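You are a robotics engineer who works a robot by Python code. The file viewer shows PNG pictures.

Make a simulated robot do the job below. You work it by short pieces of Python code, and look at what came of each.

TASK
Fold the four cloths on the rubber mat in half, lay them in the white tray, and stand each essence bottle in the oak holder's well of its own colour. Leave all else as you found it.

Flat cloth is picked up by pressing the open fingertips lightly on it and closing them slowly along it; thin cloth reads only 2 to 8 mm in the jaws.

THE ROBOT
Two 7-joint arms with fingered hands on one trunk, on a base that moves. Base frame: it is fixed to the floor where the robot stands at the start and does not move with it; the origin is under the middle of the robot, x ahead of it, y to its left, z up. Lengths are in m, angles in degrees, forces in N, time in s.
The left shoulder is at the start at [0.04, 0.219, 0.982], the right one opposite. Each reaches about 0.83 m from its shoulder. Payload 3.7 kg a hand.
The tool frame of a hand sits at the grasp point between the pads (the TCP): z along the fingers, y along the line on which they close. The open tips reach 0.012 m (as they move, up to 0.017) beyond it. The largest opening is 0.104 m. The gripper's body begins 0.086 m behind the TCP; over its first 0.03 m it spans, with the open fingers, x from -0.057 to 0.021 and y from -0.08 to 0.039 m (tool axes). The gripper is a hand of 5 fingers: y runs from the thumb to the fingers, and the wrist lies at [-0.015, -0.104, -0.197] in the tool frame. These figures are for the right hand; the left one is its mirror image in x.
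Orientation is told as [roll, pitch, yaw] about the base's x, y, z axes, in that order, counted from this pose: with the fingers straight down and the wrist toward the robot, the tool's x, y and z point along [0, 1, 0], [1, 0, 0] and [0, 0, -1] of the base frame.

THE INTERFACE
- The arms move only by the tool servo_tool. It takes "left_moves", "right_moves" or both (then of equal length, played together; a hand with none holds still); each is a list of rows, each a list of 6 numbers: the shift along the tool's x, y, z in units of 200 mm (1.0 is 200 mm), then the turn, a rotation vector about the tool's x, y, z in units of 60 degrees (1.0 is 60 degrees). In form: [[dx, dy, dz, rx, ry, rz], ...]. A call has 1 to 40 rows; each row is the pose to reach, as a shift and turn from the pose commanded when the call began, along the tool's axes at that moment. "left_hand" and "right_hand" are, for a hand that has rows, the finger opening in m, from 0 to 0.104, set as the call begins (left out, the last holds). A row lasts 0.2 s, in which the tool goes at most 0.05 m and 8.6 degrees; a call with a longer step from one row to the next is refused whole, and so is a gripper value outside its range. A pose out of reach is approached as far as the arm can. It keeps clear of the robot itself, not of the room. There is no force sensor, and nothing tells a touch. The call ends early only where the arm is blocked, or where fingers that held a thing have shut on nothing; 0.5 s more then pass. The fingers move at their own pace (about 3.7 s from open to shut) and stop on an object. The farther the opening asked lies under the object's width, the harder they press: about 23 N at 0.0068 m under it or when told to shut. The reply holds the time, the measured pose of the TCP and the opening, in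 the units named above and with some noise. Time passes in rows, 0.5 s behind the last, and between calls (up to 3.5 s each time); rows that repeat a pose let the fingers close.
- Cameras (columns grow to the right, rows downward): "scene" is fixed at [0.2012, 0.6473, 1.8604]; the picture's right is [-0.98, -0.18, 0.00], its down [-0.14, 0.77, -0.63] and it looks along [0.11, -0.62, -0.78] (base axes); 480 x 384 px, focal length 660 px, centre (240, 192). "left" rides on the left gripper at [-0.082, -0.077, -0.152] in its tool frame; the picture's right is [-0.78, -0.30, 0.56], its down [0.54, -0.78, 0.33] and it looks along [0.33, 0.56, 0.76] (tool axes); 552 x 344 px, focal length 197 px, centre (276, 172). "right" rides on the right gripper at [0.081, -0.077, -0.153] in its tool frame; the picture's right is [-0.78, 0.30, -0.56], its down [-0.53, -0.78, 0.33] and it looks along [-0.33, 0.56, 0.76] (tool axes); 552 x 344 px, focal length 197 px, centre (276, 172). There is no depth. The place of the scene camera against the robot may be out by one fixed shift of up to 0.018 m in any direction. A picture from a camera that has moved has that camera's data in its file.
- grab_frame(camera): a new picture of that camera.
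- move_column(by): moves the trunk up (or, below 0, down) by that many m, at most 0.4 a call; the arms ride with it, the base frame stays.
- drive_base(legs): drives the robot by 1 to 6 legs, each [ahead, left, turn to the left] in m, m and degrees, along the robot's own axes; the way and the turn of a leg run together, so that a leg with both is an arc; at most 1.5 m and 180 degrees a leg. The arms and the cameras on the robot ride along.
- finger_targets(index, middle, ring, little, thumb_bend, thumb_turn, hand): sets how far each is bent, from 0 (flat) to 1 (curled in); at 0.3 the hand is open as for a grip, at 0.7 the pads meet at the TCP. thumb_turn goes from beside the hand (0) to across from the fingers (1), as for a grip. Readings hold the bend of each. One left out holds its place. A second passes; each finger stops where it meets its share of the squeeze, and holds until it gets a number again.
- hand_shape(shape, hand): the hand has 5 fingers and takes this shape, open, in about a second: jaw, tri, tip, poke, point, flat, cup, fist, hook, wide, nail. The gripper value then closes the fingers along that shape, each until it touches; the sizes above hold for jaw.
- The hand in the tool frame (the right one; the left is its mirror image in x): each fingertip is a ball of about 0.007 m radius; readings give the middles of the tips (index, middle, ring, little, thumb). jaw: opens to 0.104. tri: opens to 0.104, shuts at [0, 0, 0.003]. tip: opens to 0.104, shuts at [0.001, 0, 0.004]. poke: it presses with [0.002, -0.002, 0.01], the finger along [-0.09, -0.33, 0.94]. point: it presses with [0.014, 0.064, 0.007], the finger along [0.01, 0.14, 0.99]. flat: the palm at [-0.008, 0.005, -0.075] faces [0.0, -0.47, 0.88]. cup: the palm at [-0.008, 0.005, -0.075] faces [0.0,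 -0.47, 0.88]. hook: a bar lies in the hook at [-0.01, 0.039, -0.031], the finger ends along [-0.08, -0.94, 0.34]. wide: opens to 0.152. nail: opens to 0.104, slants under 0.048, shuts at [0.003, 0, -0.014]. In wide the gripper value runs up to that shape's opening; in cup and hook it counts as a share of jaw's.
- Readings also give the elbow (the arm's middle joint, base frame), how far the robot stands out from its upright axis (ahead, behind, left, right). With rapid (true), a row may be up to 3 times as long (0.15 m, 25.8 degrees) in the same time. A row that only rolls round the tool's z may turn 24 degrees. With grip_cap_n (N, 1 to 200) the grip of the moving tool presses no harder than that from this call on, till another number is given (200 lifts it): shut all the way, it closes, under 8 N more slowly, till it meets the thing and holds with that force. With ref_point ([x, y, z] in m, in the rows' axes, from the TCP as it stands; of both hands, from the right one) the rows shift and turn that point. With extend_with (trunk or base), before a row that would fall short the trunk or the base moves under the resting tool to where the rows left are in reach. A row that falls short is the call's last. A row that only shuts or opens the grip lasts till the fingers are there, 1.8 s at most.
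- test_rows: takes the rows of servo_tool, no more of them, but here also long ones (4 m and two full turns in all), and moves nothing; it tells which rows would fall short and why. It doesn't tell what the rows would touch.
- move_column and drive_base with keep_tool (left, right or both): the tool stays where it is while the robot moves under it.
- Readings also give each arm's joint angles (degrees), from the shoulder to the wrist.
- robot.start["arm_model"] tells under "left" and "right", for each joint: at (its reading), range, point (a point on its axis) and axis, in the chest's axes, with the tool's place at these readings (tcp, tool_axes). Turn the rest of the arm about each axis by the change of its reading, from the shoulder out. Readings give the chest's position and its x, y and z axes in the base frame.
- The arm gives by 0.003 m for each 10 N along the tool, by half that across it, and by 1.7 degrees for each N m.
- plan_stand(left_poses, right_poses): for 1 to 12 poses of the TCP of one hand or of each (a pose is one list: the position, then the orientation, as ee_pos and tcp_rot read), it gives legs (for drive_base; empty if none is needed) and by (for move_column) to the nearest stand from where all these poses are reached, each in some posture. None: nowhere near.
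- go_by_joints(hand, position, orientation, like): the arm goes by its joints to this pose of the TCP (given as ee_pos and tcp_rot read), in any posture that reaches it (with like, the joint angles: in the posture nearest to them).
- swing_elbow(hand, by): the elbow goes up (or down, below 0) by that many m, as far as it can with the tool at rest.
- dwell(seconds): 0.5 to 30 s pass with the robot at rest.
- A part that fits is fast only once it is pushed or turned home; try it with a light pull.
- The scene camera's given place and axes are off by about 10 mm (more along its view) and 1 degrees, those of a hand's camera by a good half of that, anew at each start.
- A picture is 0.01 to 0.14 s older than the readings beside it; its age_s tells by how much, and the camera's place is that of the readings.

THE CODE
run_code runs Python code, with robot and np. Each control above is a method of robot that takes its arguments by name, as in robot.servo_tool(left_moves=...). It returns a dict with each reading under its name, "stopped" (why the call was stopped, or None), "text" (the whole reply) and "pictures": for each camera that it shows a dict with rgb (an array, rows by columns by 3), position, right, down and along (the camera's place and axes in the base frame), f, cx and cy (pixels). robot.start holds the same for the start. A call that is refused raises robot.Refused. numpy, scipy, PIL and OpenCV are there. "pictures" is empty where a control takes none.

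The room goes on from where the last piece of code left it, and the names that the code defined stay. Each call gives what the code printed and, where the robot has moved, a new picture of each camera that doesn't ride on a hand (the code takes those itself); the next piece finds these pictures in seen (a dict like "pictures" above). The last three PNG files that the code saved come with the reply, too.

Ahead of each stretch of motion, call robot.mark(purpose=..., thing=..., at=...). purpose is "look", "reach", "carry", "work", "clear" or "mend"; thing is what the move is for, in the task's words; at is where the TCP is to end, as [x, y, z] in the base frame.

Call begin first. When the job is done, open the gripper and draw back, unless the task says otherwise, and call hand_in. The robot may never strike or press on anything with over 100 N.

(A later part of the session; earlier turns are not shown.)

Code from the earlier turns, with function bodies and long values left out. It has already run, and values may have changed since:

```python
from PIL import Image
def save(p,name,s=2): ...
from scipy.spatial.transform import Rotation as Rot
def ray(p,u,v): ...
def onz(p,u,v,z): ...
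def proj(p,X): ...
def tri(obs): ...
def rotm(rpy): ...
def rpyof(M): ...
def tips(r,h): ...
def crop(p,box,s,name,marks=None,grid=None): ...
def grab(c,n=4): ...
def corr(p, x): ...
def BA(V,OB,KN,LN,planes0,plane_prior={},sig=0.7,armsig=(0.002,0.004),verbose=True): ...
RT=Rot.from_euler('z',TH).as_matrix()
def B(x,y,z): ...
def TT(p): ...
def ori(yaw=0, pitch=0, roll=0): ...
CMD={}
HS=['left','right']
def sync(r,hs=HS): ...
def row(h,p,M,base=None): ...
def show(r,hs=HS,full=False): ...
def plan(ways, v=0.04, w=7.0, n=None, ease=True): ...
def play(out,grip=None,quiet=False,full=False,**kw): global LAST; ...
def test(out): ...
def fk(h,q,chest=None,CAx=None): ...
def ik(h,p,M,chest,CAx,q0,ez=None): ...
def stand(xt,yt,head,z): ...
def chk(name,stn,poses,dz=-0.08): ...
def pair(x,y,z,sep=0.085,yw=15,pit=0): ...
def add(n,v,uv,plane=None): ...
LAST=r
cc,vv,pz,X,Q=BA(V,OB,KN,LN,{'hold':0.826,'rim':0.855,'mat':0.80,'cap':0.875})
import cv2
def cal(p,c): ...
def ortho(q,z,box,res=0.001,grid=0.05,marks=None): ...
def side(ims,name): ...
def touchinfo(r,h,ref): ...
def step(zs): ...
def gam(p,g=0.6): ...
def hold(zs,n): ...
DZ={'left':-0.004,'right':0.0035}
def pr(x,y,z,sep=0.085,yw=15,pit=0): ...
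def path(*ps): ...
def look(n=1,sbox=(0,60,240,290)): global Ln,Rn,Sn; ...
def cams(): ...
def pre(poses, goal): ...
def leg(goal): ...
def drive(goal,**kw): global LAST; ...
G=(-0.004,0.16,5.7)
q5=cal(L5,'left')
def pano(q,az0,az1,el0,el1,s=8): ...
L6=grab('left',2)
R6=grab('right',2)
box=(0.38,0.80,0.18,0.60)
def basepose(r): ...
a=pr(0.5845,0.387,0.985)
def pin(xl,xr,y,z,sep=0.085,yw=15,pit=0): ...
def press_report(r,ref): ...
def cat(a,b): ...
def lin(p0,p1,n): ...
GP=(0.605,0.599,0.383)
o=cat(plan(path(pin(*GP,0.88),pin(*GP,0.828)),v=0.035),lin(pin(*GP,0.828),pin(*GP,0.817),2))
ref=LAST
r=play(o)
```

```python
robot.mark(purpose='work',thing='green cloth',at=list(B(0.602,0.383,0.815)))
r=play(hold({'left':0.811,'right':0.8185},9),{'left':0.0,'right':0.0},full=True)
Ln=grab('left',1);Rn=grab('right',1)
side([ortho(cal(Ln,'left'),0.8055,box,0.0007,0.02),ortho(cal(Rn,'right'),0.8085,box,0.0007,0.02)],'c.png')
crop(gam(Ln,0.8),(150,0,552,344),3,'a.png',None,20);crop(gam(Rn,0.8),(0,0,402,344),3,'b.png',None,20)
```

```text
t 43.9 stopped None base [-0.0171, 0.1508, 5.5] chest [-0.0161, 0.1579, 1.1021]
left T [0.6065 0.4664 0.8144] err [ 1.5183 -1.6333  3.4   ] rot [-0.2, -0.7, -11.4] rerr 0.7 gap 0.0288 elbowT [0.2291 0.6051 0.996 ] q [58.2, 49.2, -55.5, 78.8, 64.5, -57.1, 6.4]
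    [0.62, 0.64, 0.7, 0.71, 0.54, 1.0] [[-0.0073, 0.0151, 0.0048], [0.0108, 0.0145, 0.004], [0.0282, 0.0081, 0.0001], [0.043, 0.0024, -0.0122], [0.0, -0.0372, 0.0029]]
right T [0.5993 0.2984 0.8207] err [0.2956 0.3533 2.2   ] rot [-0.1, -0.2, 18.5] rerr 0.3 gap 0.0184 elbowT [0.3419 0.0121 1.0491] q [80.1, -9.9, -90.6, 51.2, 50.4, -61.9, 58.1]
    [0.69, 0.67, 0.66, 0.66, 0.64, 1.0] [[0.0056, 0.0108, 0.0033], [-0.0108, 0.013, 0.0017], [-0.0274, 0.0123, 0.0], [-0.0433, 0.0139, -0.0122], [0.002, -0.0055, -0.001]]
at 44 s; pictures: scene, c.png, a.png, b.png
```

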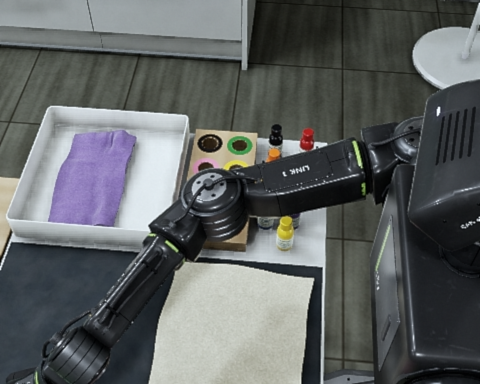

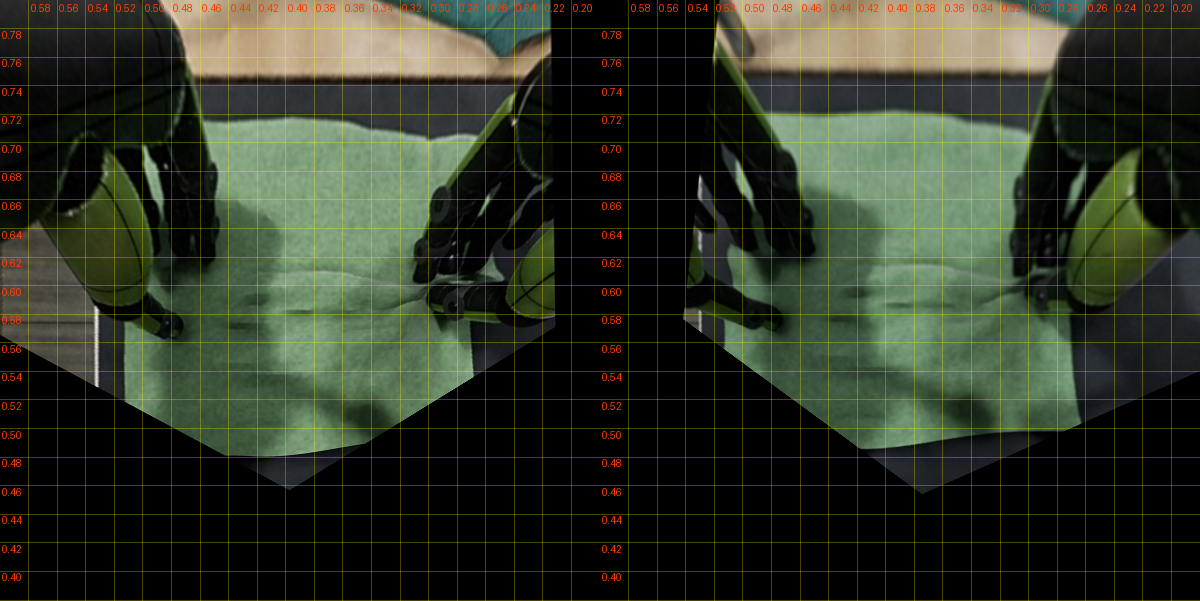

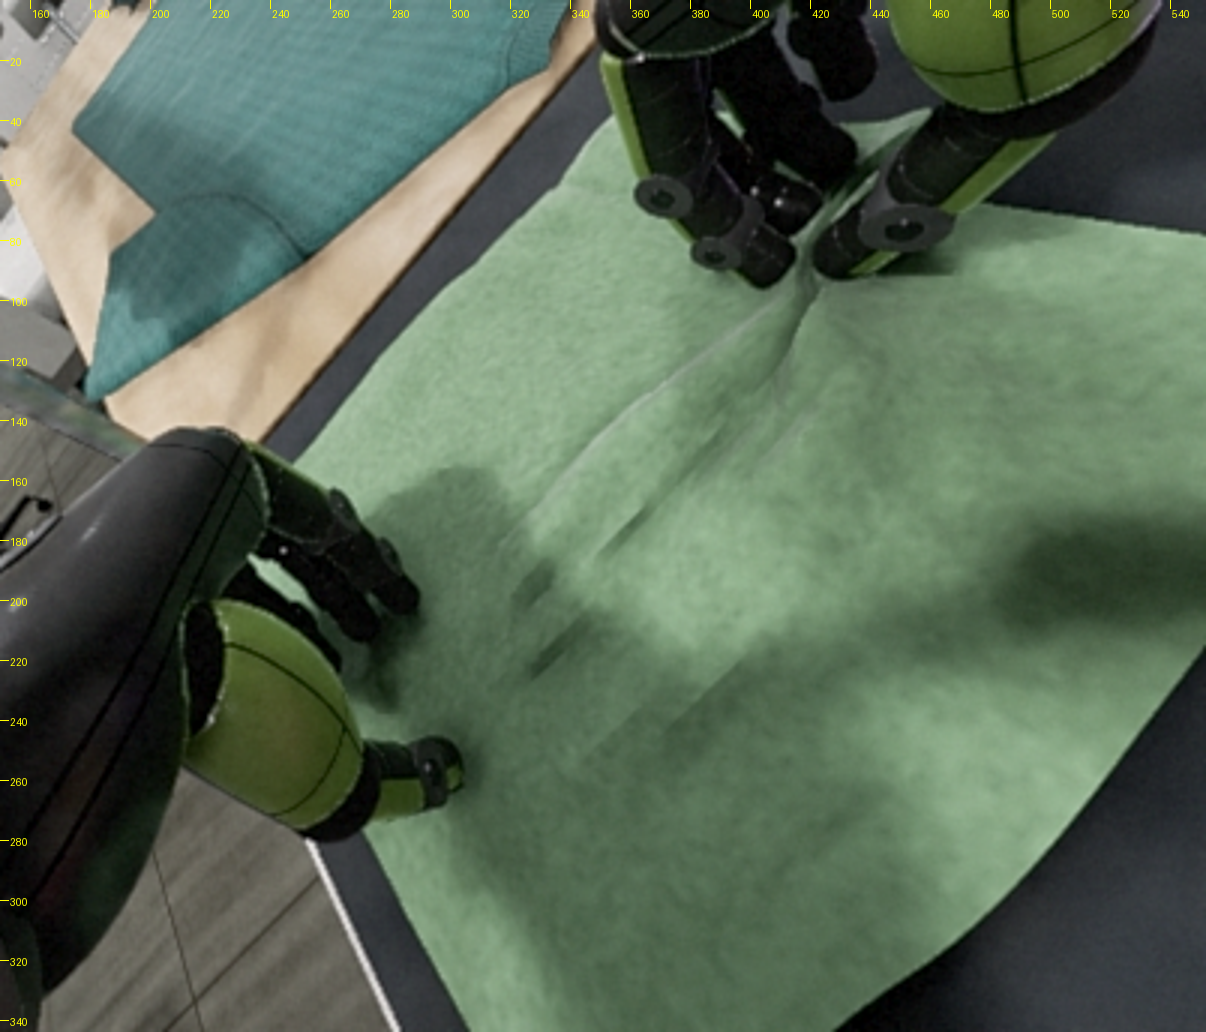

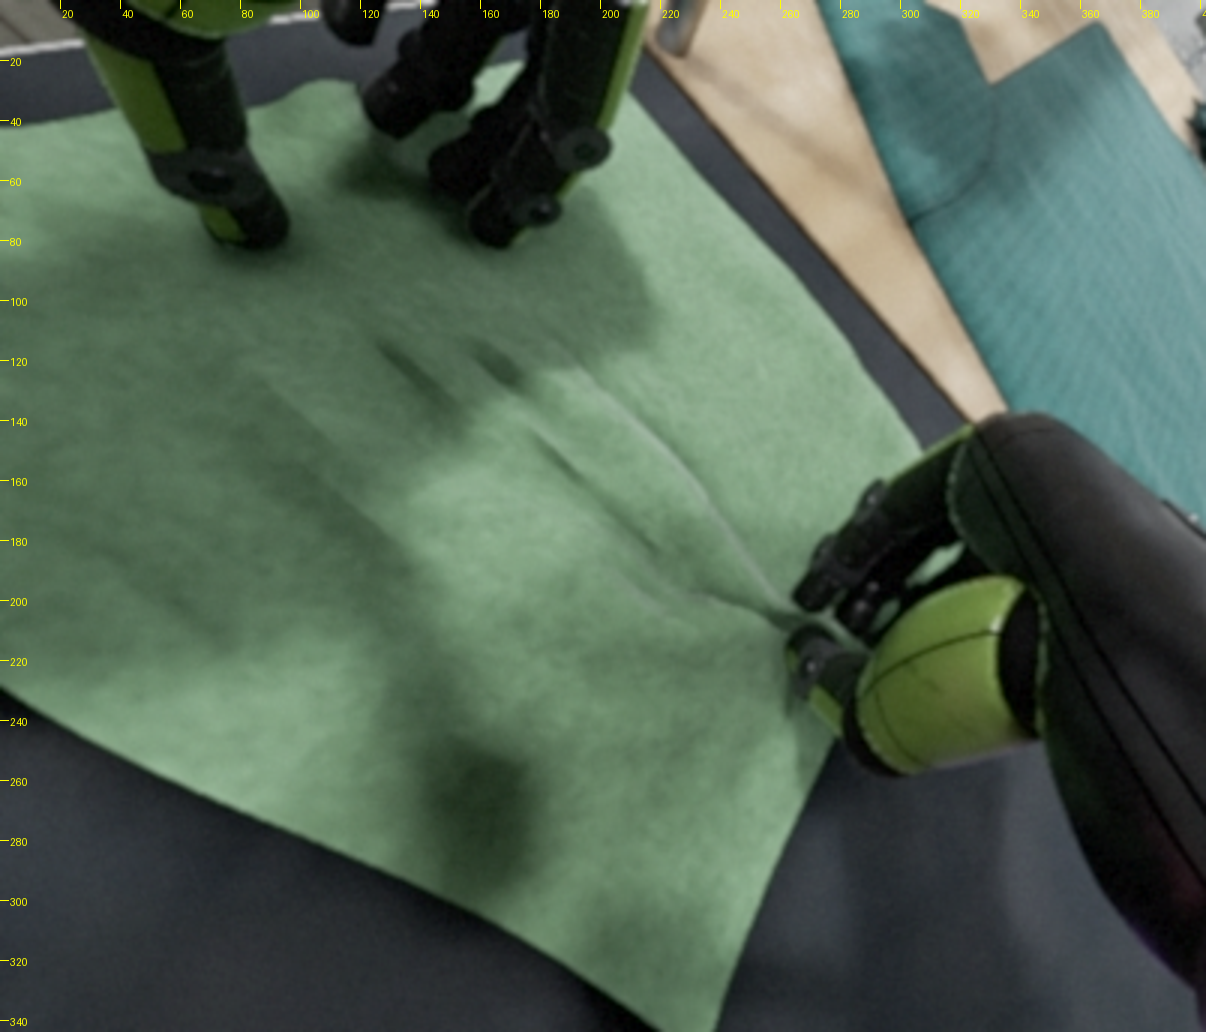

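```python
r=play(hold({'left':0.813,'right':0.8195},4),full=True)
Ln=grab('left',1);Rn=grab('right',1)
side([ortho(cal(Ln,'left'),0.8055,box,0.0007,0.02),ortho(cal(Rn,'right'),0.8085,box,0.0007,0.02)],'c.png')
crop(gam(Ln,0.8),(150,0,552,344),3,'a.png',None,20);crop(gam(Rn,0.8),(0,0,402,344),3,'b.png',None,20)
```

```text
t 46.5 stopped stopped in row 1 (right hand): the held thing left the tool; the commanded pose is now the measured one base [-0.0171, 0.1507, 5.5] chest [-0.0159, 0.1584, 1.102]
left T [0.6061 0.4657 0.816 ] err [ 1.0508 -2.2901  3.    ] rot [-0.2, -0.4, -11.5] rerr 0.5 gap 0.0 elbowT [0.2302 0.6052 0.997 ] q [58.4, 49.1, -55.5, 78.9, 64.6, -57.6, 6.4]
    [0.71, 0.71, 0.72, 0.72, 0.63, 1.0] [[-0.0063, 0.0004, 0.0041], [0.0124, 0.0, 0.003], [0.0274, 0.0003, 0.0004], [0.0422, 0.0024, -0.0122], [-0.0009, -0.0123, 0.0019]]
right T [0.5998 0.3    0.8233] err [0.7629 2.0151 3.8   ] rot [0.2, -0.4, 18.6] rerr 0.5 gap 0.0 elbowT [0.342 0.012 1.05 ] q [80.2, -9.8, -90.3, 51.4, 50.5, -61.9, 58.1]
    [0.71, 0.71, 0.72, 0.72, 0.76, 1.0] [[0.0066, 0.0022, 0.0039], [-0.0135, 0.0045, 0.0037], [-0.0267, -0.0001, 0.0], [-0.0428, 0.0007, -0.012], [-0.002, 0.0049, -0.0024]]
clock: 46.5
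left_ee_pos: [0.5568, 0.5236, 0.816]
left_tcp_rot: [-0.2, -0.4, -11.5]
left_finger_gap: 0.0
left_shape: jaw
left_bend: [0.71, 0.71, 0.72, 0.72, 0.63, 1.0]
left_fingertips: [[-0.0063, 0.0004, 0.0041], [0.0124, 0.0, 0.003], [0.0274, 0.0003, 0.0004], [0.0422, 0.0024, -0.0122], [-0.0009, -0.0123, 0.0019]]
left_joint angles: [58.4, 49.1, -55.5, 78.9, 64.6, -57.6, 6.4]
left_elbow: [0.169, 0.6251, 0.997]
right_ee_pos: [0.567, 0.3581, 0.8233]
right_tcp_rot: [0.2, -0.4, 18.6]
right_finger_gap: 0.0
right_shape: jaw
right_bend: [0.71, 0.71, 0.72, 0.72, 0.76, 1.0]
right_fingertips: [[0.0066, 0.0022, 0.0039], [-0.0135, 0.0045, 0.0037], [-0.0267, -0.0001, 0.0], [-0.0428, 0.0007, -0.012], [-0.002, 0.0049, -0.0024]]
right_joint angles: [80.2, -9.8, -90.3, 51.4, 50.5, -61.9, 58.1]
right_elbow: [0.3391, 0.0459, 1.05]
left joints allow a turn about the tool's z of: [60.0, -130.0]
right joints allow a turn about the tool's z of: [30.0, -60.0]
trunk travel left (down, up): [-0.34, 0.132]
robot x, y, heading: [-0.0171, 0.1507, 5.5]
stands out: [0.66, 0.38, 0.52, 0.28]
chest position: [-0.0159, 0.1584, 1.102]
chest axes: [[0.9949, 0.1006, -0.0024], [-0.1006, 0.9949, -0.0022], [0.0022, 0.0024, 1.0]]
stopped in row 1 (right hand): the held thing left the tool; the commanded pose is now the measured one
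at 46 s; pictures: scene, c.png, a.png, b.png
```

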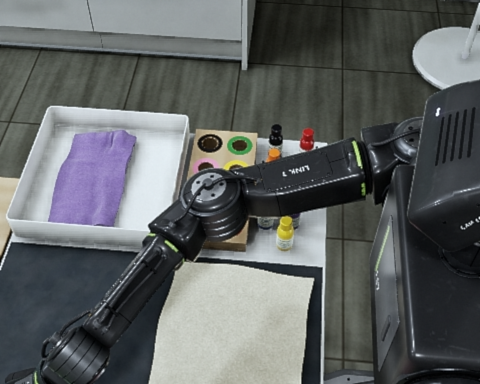

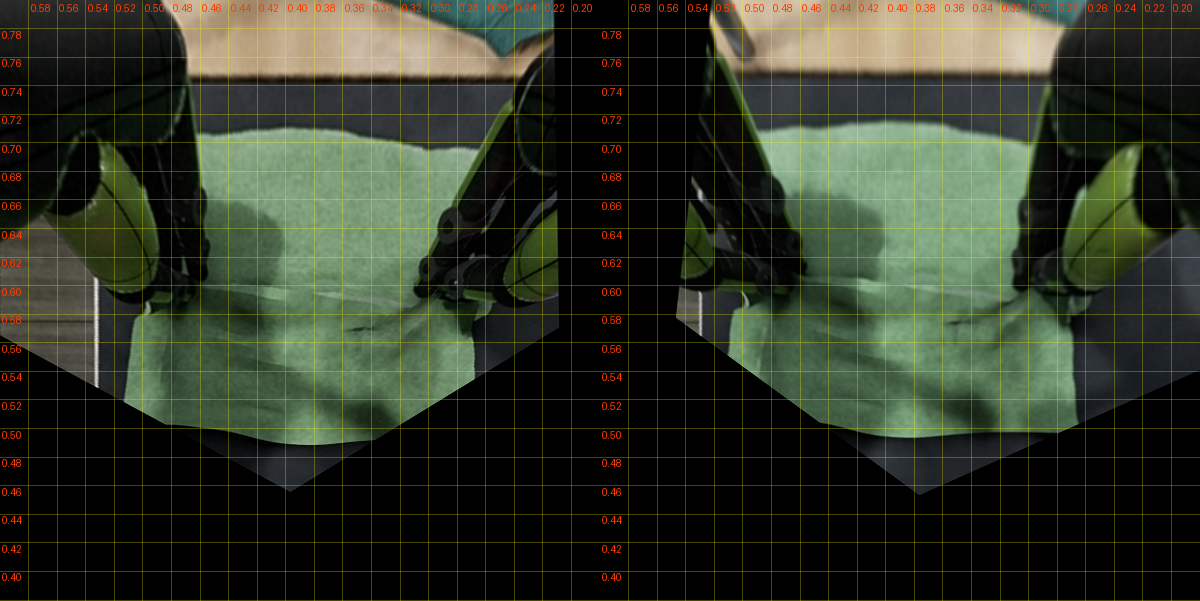

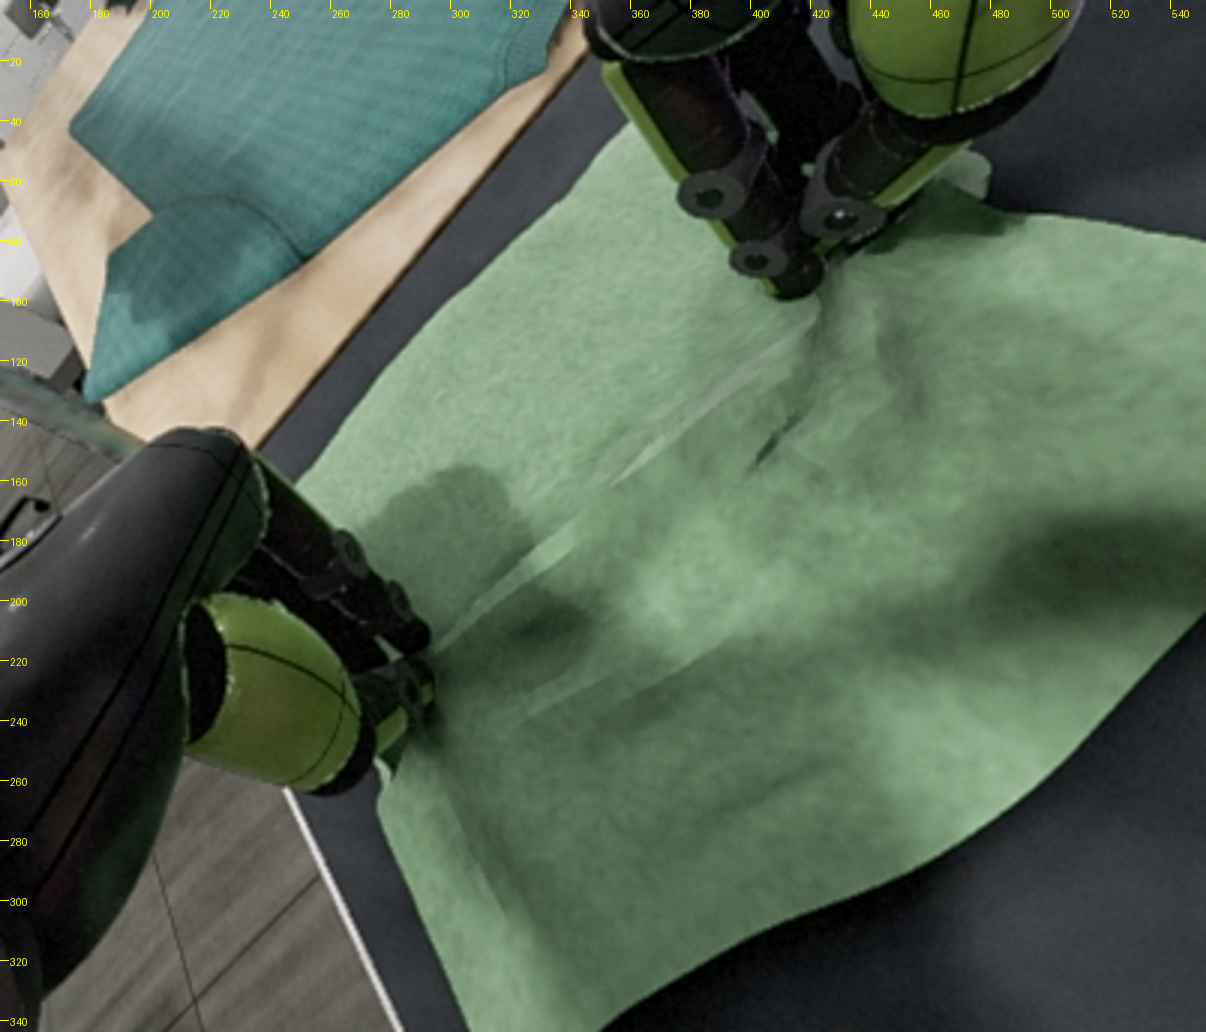

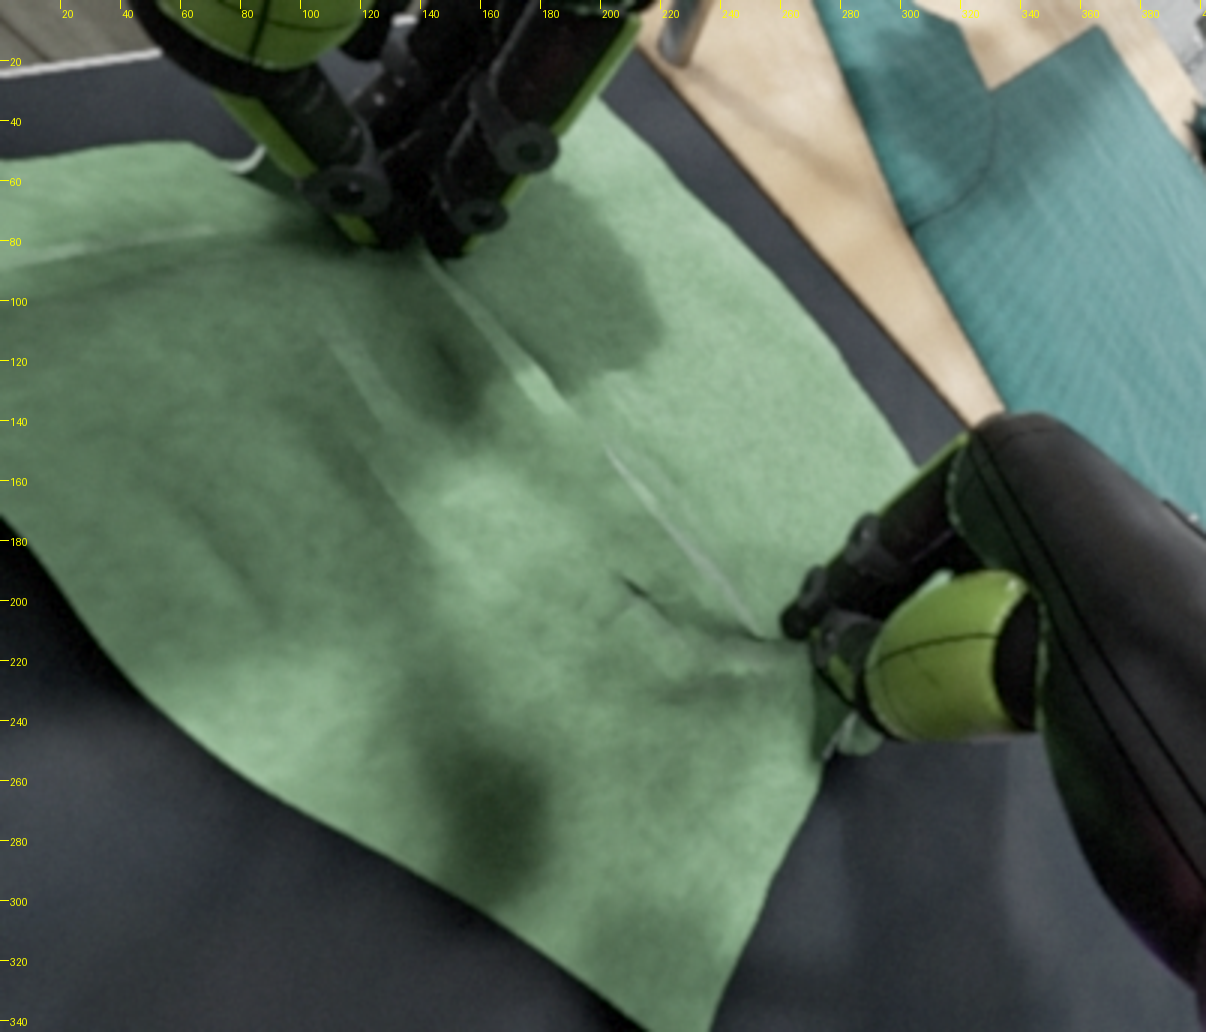

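```python
robot.mark(purpose='work',thing='green cloth',at=list(B(0.602,0.383,0.84)))
r=play(lin(dict(CMD),pin(*GP,0.84),3),full=True)
Ln=grab('left',1);Rn=grab('right',1)
crop(gam(Ln,0.7),(150,0,552,344),3,'a.png',None,20);crop(gam(Rn,0.7),(0,0,402,344),3,'b.png',None,20)
```

```text
t 48.2 stopped None base [-0.0171, 0.1508, 5.5] chest [-0.0156, 0.1584, 1.1018]
left T [0.605  0.4687 0.8355] err [ 0.0452  0.7246 -0.5   ] rot [0.2, -0.2, -11.5] rerr 0.3 gap 0.0 elbowT [0.2307 0.608  1.0039] q [60.1, 49.8, -54.9, 80.1, 65.0, -60.3, 6.7]
    [0.71, 0.72, 0.72, 0.72, 0.63, 1.0] [[-0.0063, 0.0004, 0.0041], [0.0131, -0.001, 0.0043], [0.0282, -0.0013, 0.0002], [0.0422, 0.0024, -0.0122], [-0.0009, -0.0123, 0.0019]]
right T [0.5989 0.2966 0.8427] err [-0.0822 -1.4179 -0.8   ] rot [0.1, -0.3, 18.6] rerr 0.3 gap 0.0018 elbowT [0.3454 0.0056 1.0589] q [81.9, -8.6, -89.0, 53.8, 51.3, -64.3, 57.8]
    [0.7, 0.71, 0.71, 0.71, 0.76, 1.0] [[0.0086, 0.0022, 0.0043], [-0.0117, 0.0038, 0.0025], [-0.027, 0.0044, -0.0007], [-0.0429, 0.0055, -0.0118], [-0.0019, 0.0001, -0.0013]]
at 48 s; pictures: scene, a.png, b.png
```

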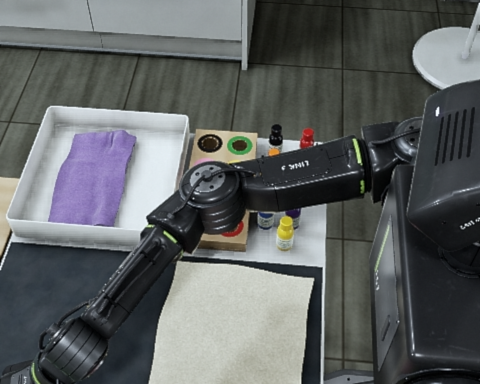

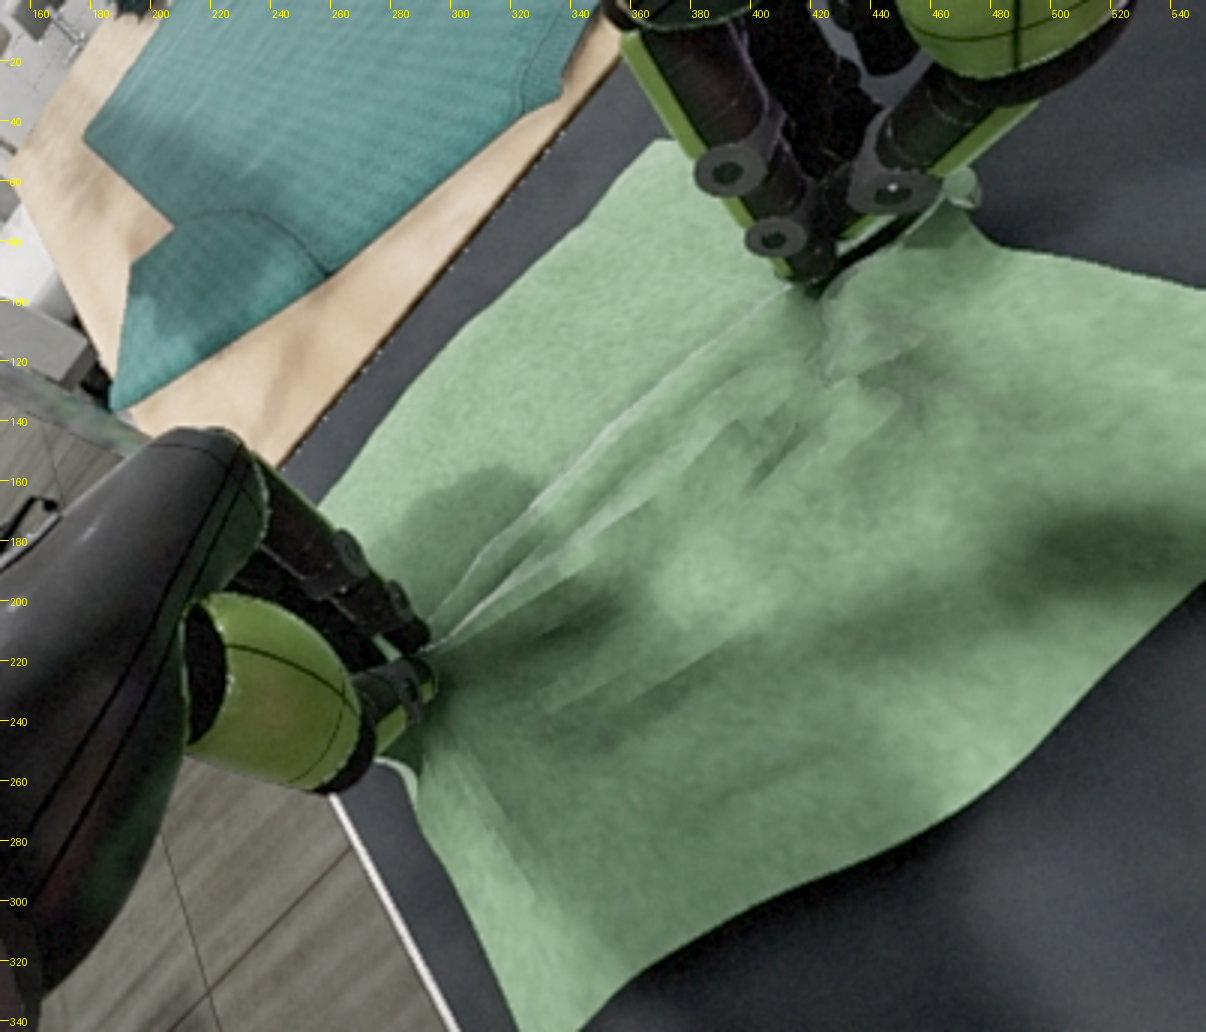

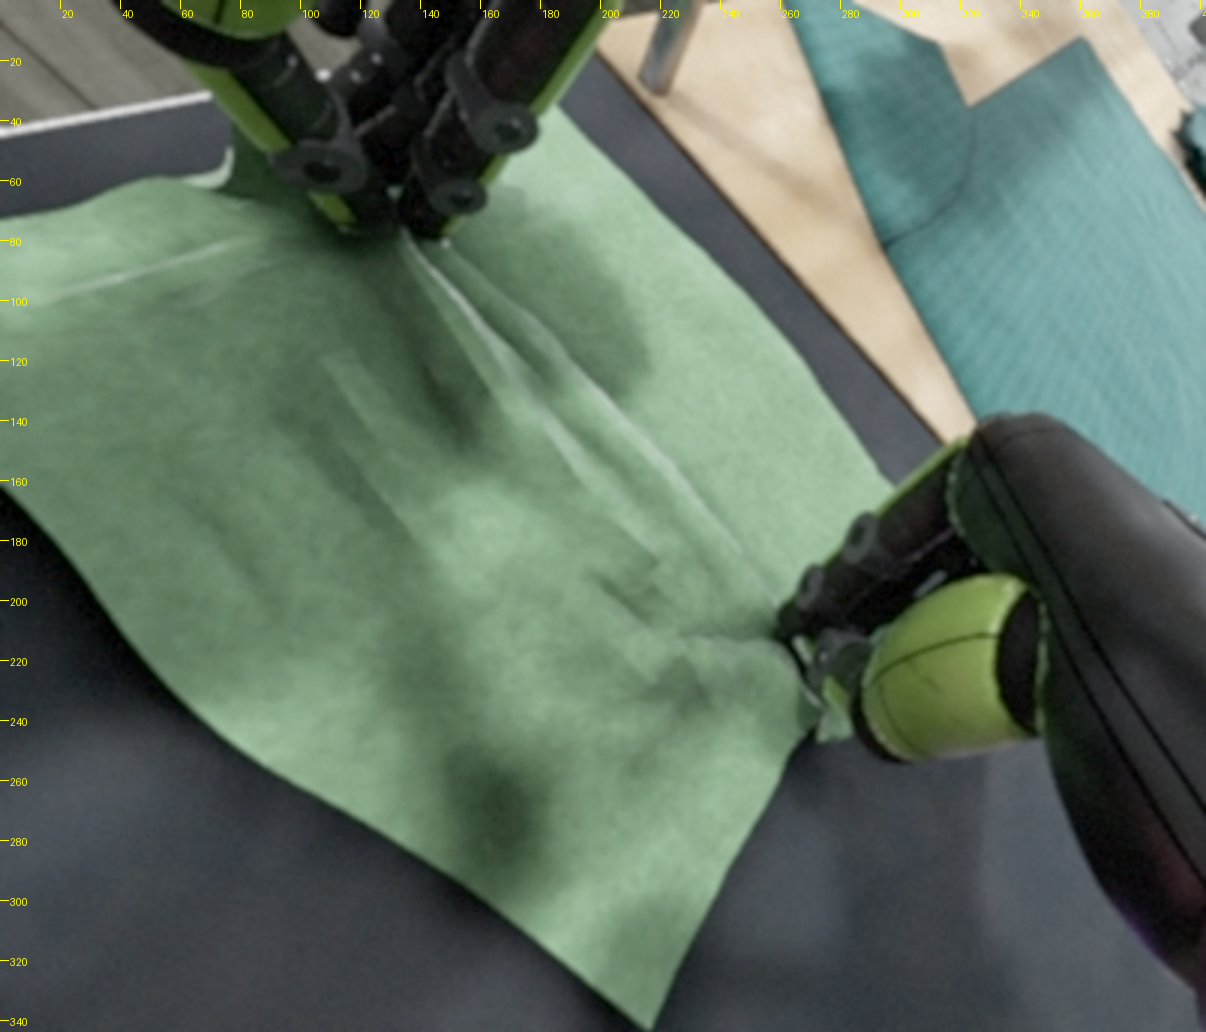

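```python
side([ortho(cal(Ln,'left'),0.8055,box,0.0007,0.02),ortho(cal(Rn,'right'),0.8085,box,0.0007,0.02)],'c.png')
Ln=grab('left',4);Rn=grab('right',4)
crop(gam(Ln,0.5),(370,20,510,130),9,'a.png',None,20);crop(gam(Rn,0.5),(220,160,340,270),9,'b.png',None,20)
```

```text
at 48 s; pictures: c.png, a.png, b.png
```

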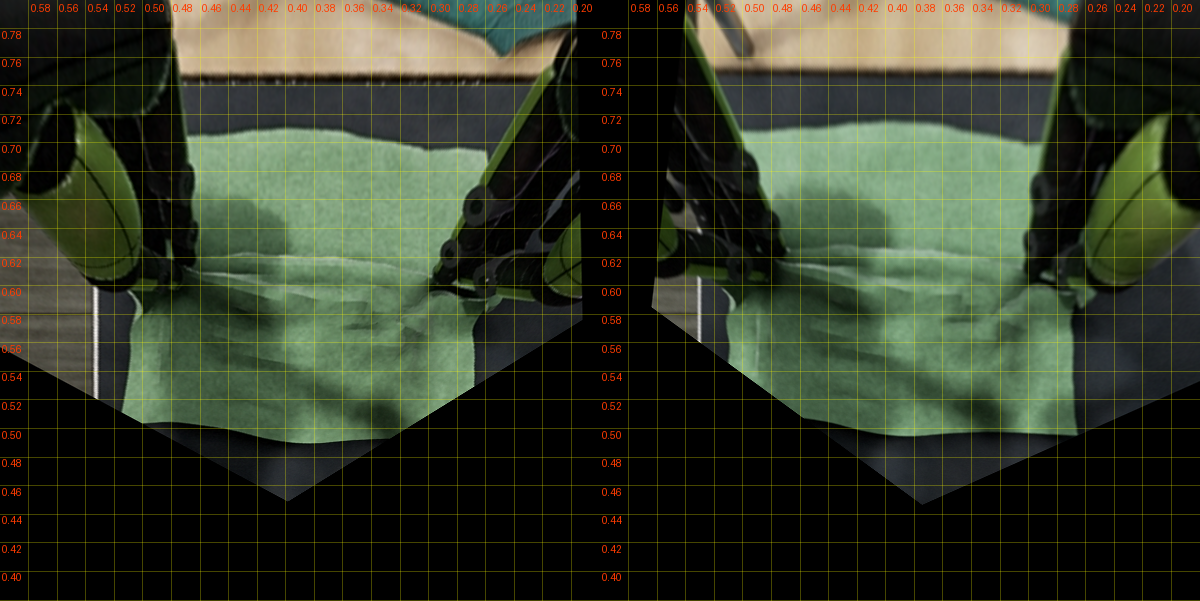

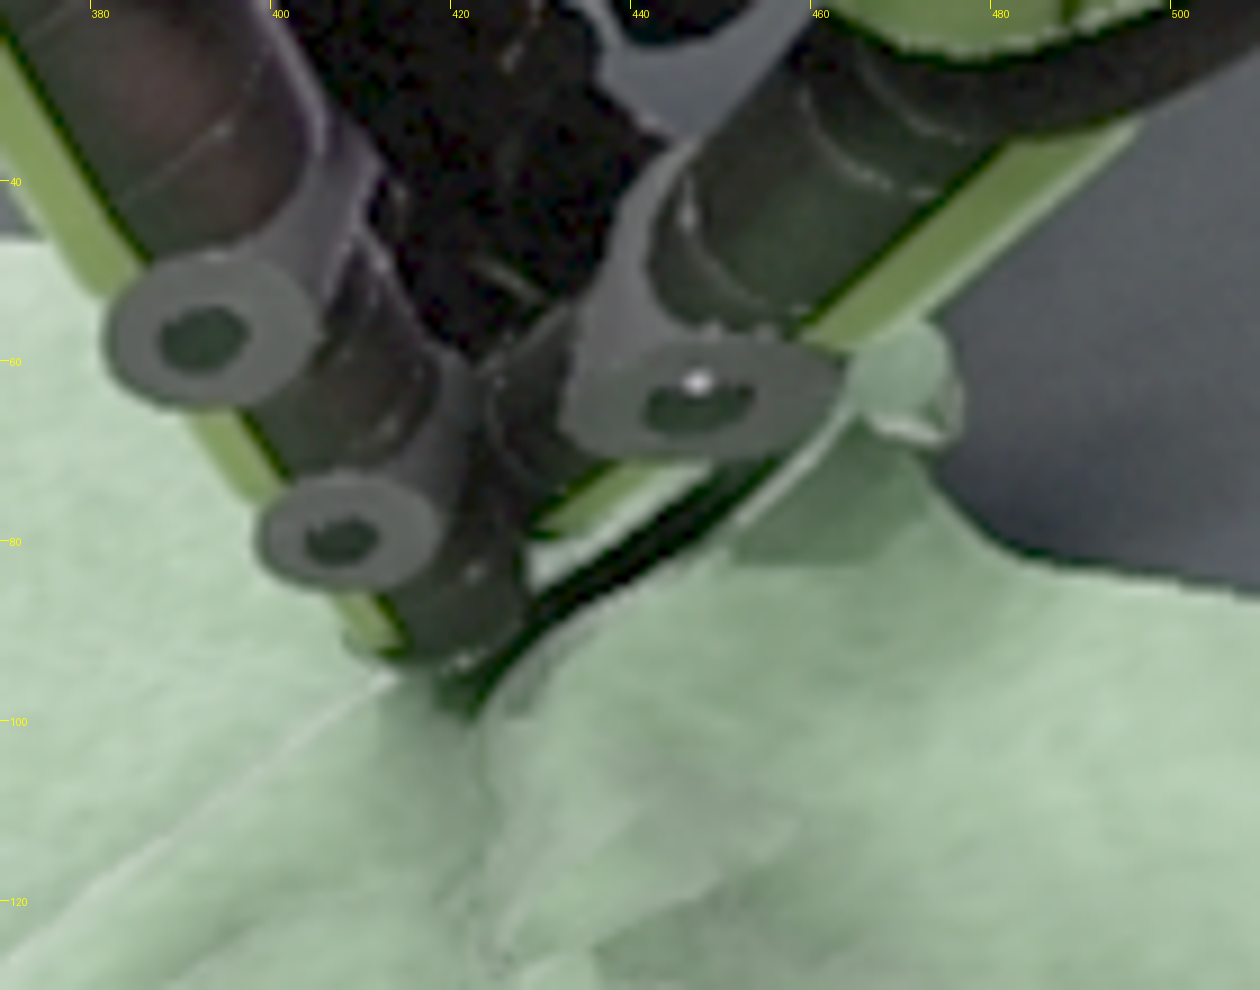

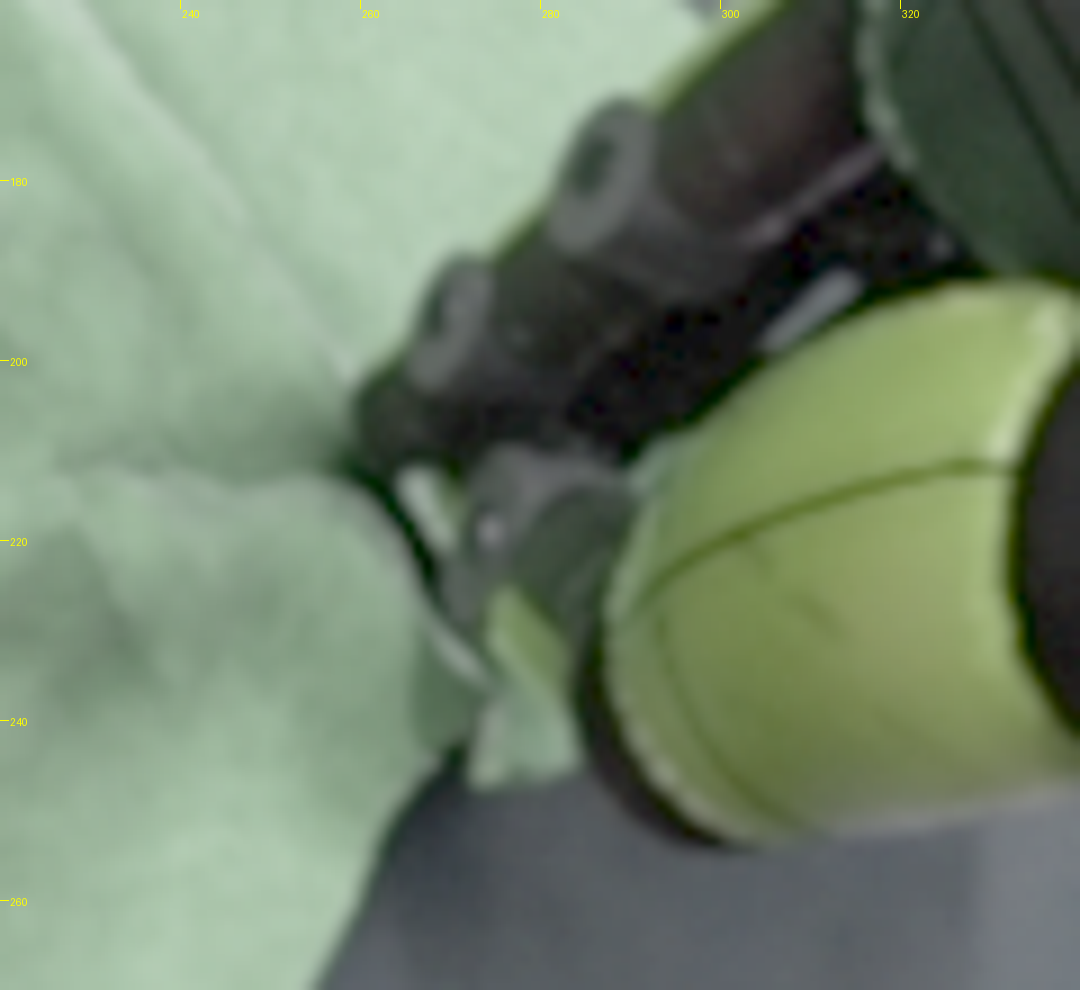

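```python
r=play(lin(dict(CMD),pin(*GP,0.868),3),full=True)
Ln=grab('left',2);Rn=grab('right',2)
crop(gam(Ln,0.7),(150,0,552,344),3,'a.png',None,20);crop(gam(Rn,0.7),(0,0,402,344),3,'b.png',None,20)
```

```text
t 49.3 stopped None base [-0.0171, 0.1508, 5.5] chest [-0.0157, 0.1584, 1.1018]
left T [0.6047 0.4687 0.8634] err [-0.2632  0.6549 -0.6   ] rot [0.2, -0.2, -11.4] rerr 0.3 gap 0.0 elbowT [0.2338 0.6098 1.0142] q [62.7, 50.2, -54.0, 81.2, 65.8, -63.9, 7.0]
    [0.71, 0.72, 0.72, 0.72, 0.63, 1.0] [[-0.0063, 0.0004, 0.0041], [0.0131, -0.001, 0.0043], [0.0282, -0.0013, 0.0002], [0.0422, 0.0024, -0.0122], [-0.0009, -0.0123, 0.0019]]
right T [0.5991 0.2971 0.87  ] err [ 0.0669 -0.9303 -1.5   ] rot [0.1, 0.3, 18.6] rerr 0.3 gap 0.0 elbowT [0.3463 0.0055 1.072 ] q [84.2, -8.7, -86.8, 54.1, 53.2, -67.1, 56.0]
    [0.69, 0.71, 0.71, 0.71, 0.68, 1.0] [[0.0068, 0.0034, 0.0041], [-0.0113, 0.0043, 0.004], [-0.027, 0.0044, -0.0007], [-0.0429, 0.0055, -0.0118], [-0.0015, -0.0092, 0.0028]]
at 49 s; pictures: scene, a.png, b.png
```

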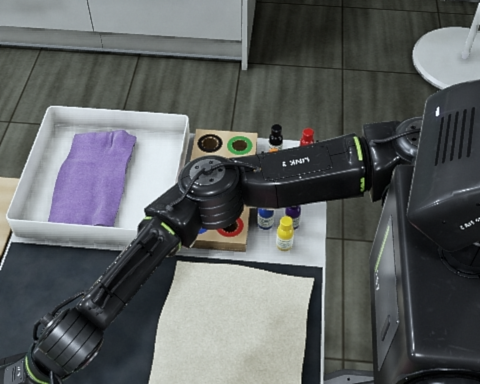

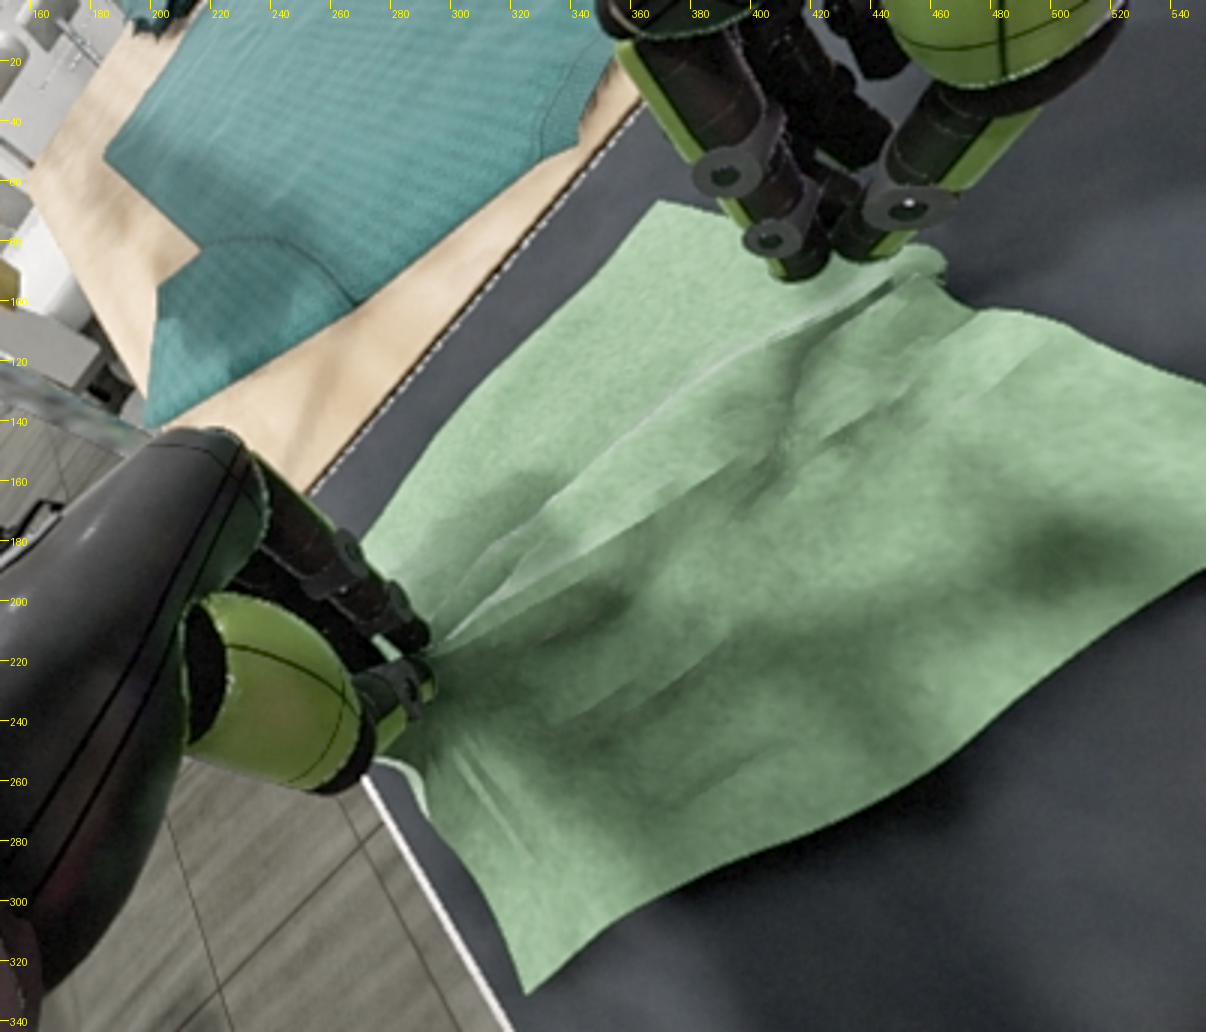

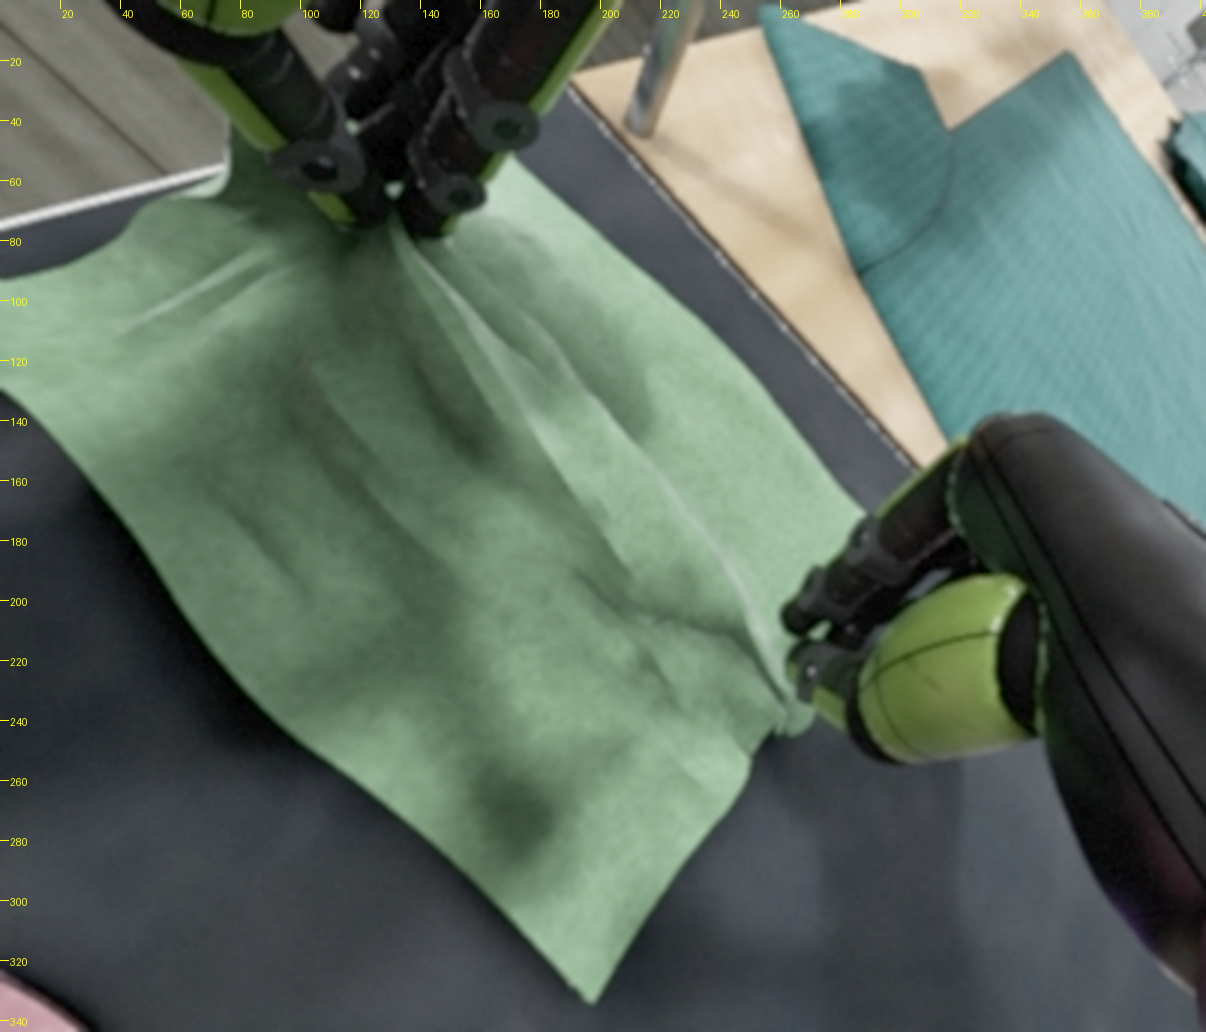

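```python
l,rr=cal(Ln,'left'),cal(Rn,'right')
for n,o in {'ridge end':[(l,461,85),(rr,269,240)],'ridge mid':[(l,400,114),(rr,238,186)],'kink':[(l,413,148),(rr,211,206)]}.items():
    p,e=tri(o); print(n,TT(p),e)
# epipolar check of ridge crest: crest polyline in both views
cl=np.array([(330,168),(355,146),(380,127),(400,114),(425,100),(448,88)]); cr=np.array([(195,132),(220,160),(240,188),(250,212),(260,235)])
from scipy.interpolate import interp1d
fr_=interp1d(np.arange(len(cr)),cr,axis=0)
for u in cl:
    best=min(((tri([(l,*u),(rr,*fr_(t))]),t) for t in np.linspace(0,len(cr)-1,200)),key=lambda a:a[0][1][0]); print(u,TT(best[0][0]),best[0][1],best[1])
side([ortho(l,0.8055,box,0.0007,0.02),ortho(rr,0.8085,box,0.0007,0.02)],'c.png')
```

```text
ridge end [0.5882 0.2664 0.822 ] [0.0038, 0.0038]
ridge mid [0.5819 0.3407 0.8806] [0.0022, 0.0022]
kink [0.5729 0.3412 0.8319] [0.0012, 0.0012]
[330 168] [0.6852 0.3961 0.7167] [0.0, 0.0] 0.6030150753768845
[355 146] [0.6461 0.3549 0.7764] [0.0, 0.0] 1.306532663316583
[380 127] [0.6289 0.3243 0.7947] [0.0, 0.0] 2.030150753768844
[400 114] [0.6044 0.3173 0.8297] [0.0, 0.0] 2.512562814070352
[425 100] [0.5894 0.3047 0.8442] [0.0, 0.0] 3.1959798994974875
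[448  88] [0.5814 0.29   0.8458] [0.0, 0.0] 3.879396984924623
at 49 s; pictures: c.png
```

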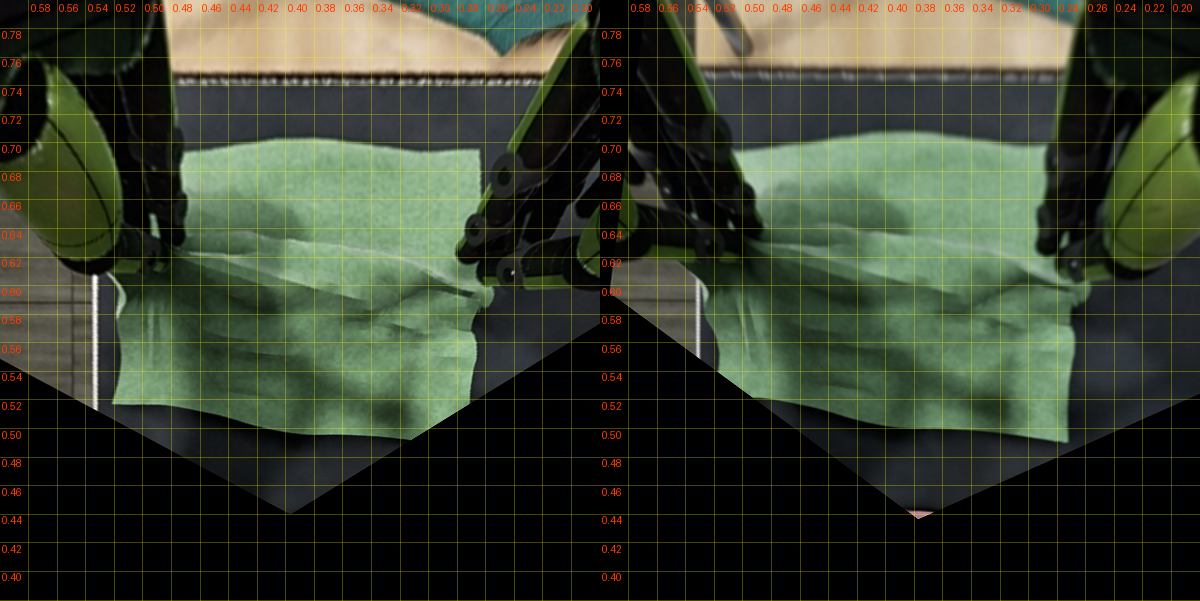

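```python
robot.mark(purpose='mend',thing='green cloth',at=list(B(0.596,0.298,0.823)))
a=pin(0.605,0.596,0.383,0.868); Mr=CMD['right'][1]
r=play({'right':[(B(0.596,0.299,0.872),Mr)]*6},{'right':0.055},quiet=True); print(r['right_finger_gap'])
o=plan({'left':[(B(0.605,0.468,0.84),CMD['left'][1])],'right':[(B(0.596,0.299,0.8232),Mr)]},v=0.015)
r=play(o,full=True)
Ln=grab('left',2);Rn=grab('right',2)
crop(gam(Ln,0.7),(150,0,552,344),3,'a.png',None,20);crop(gam(Rn,0.7),(0,0,402,344),3,'b.png',None,20)
```

```text
0.0547
t 52.0 stopped None base [-0.0171, 0.1508, 5.5] chest [-0.0156, 0.1584, 1.103]
left T [0.605 0.469 0.839] err [-0.0245  1.0331 -1.    ] rot [0.2, -0.2, -11.4] rerr 0.3 gap 0.0 elbowT [0.2305 0.6081 1.0049] q [60.1, 49.7, -54.4, 80.2, 64.9, -61.0, 6.6]
    [0.71, 0.72, 0.72, 0.72, 0.63, 1.0] [[-0.0063, 0.0004, 0.0041], [0.0118, -0.0013, 0.0036], [0.0282, -0.0013, 0.0002], [0.0422, 0.0024, -0.0122], [-0.0009, -0.0123, 0.0019]]
right T [0.5957 0.2976 0.8228] err [-0.2964 -1.3936 -0.4   ] rot [0.1, 0.2, 18.6] rerr 0.2 gap 0.0547 elbowT [0.3425 0.0077 1.05  ] q [80.1, -9.2, -90.2, 52.8, 50.4, -62.8, 58.5]
    [0.49, 0.49, 0.49, 0.49, 0.48, 1.0] [[0.0063, 0.0354, 0.0034], [-0.0114, 0.0353, 0.0041], [-0.028, 0.0346, 0.0003], [-0.0437, 0.0363, -0.012], [-0.0008, -0.0366, 0.0028]]
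at 52 s; pictures: scene, a.png, b.png
```

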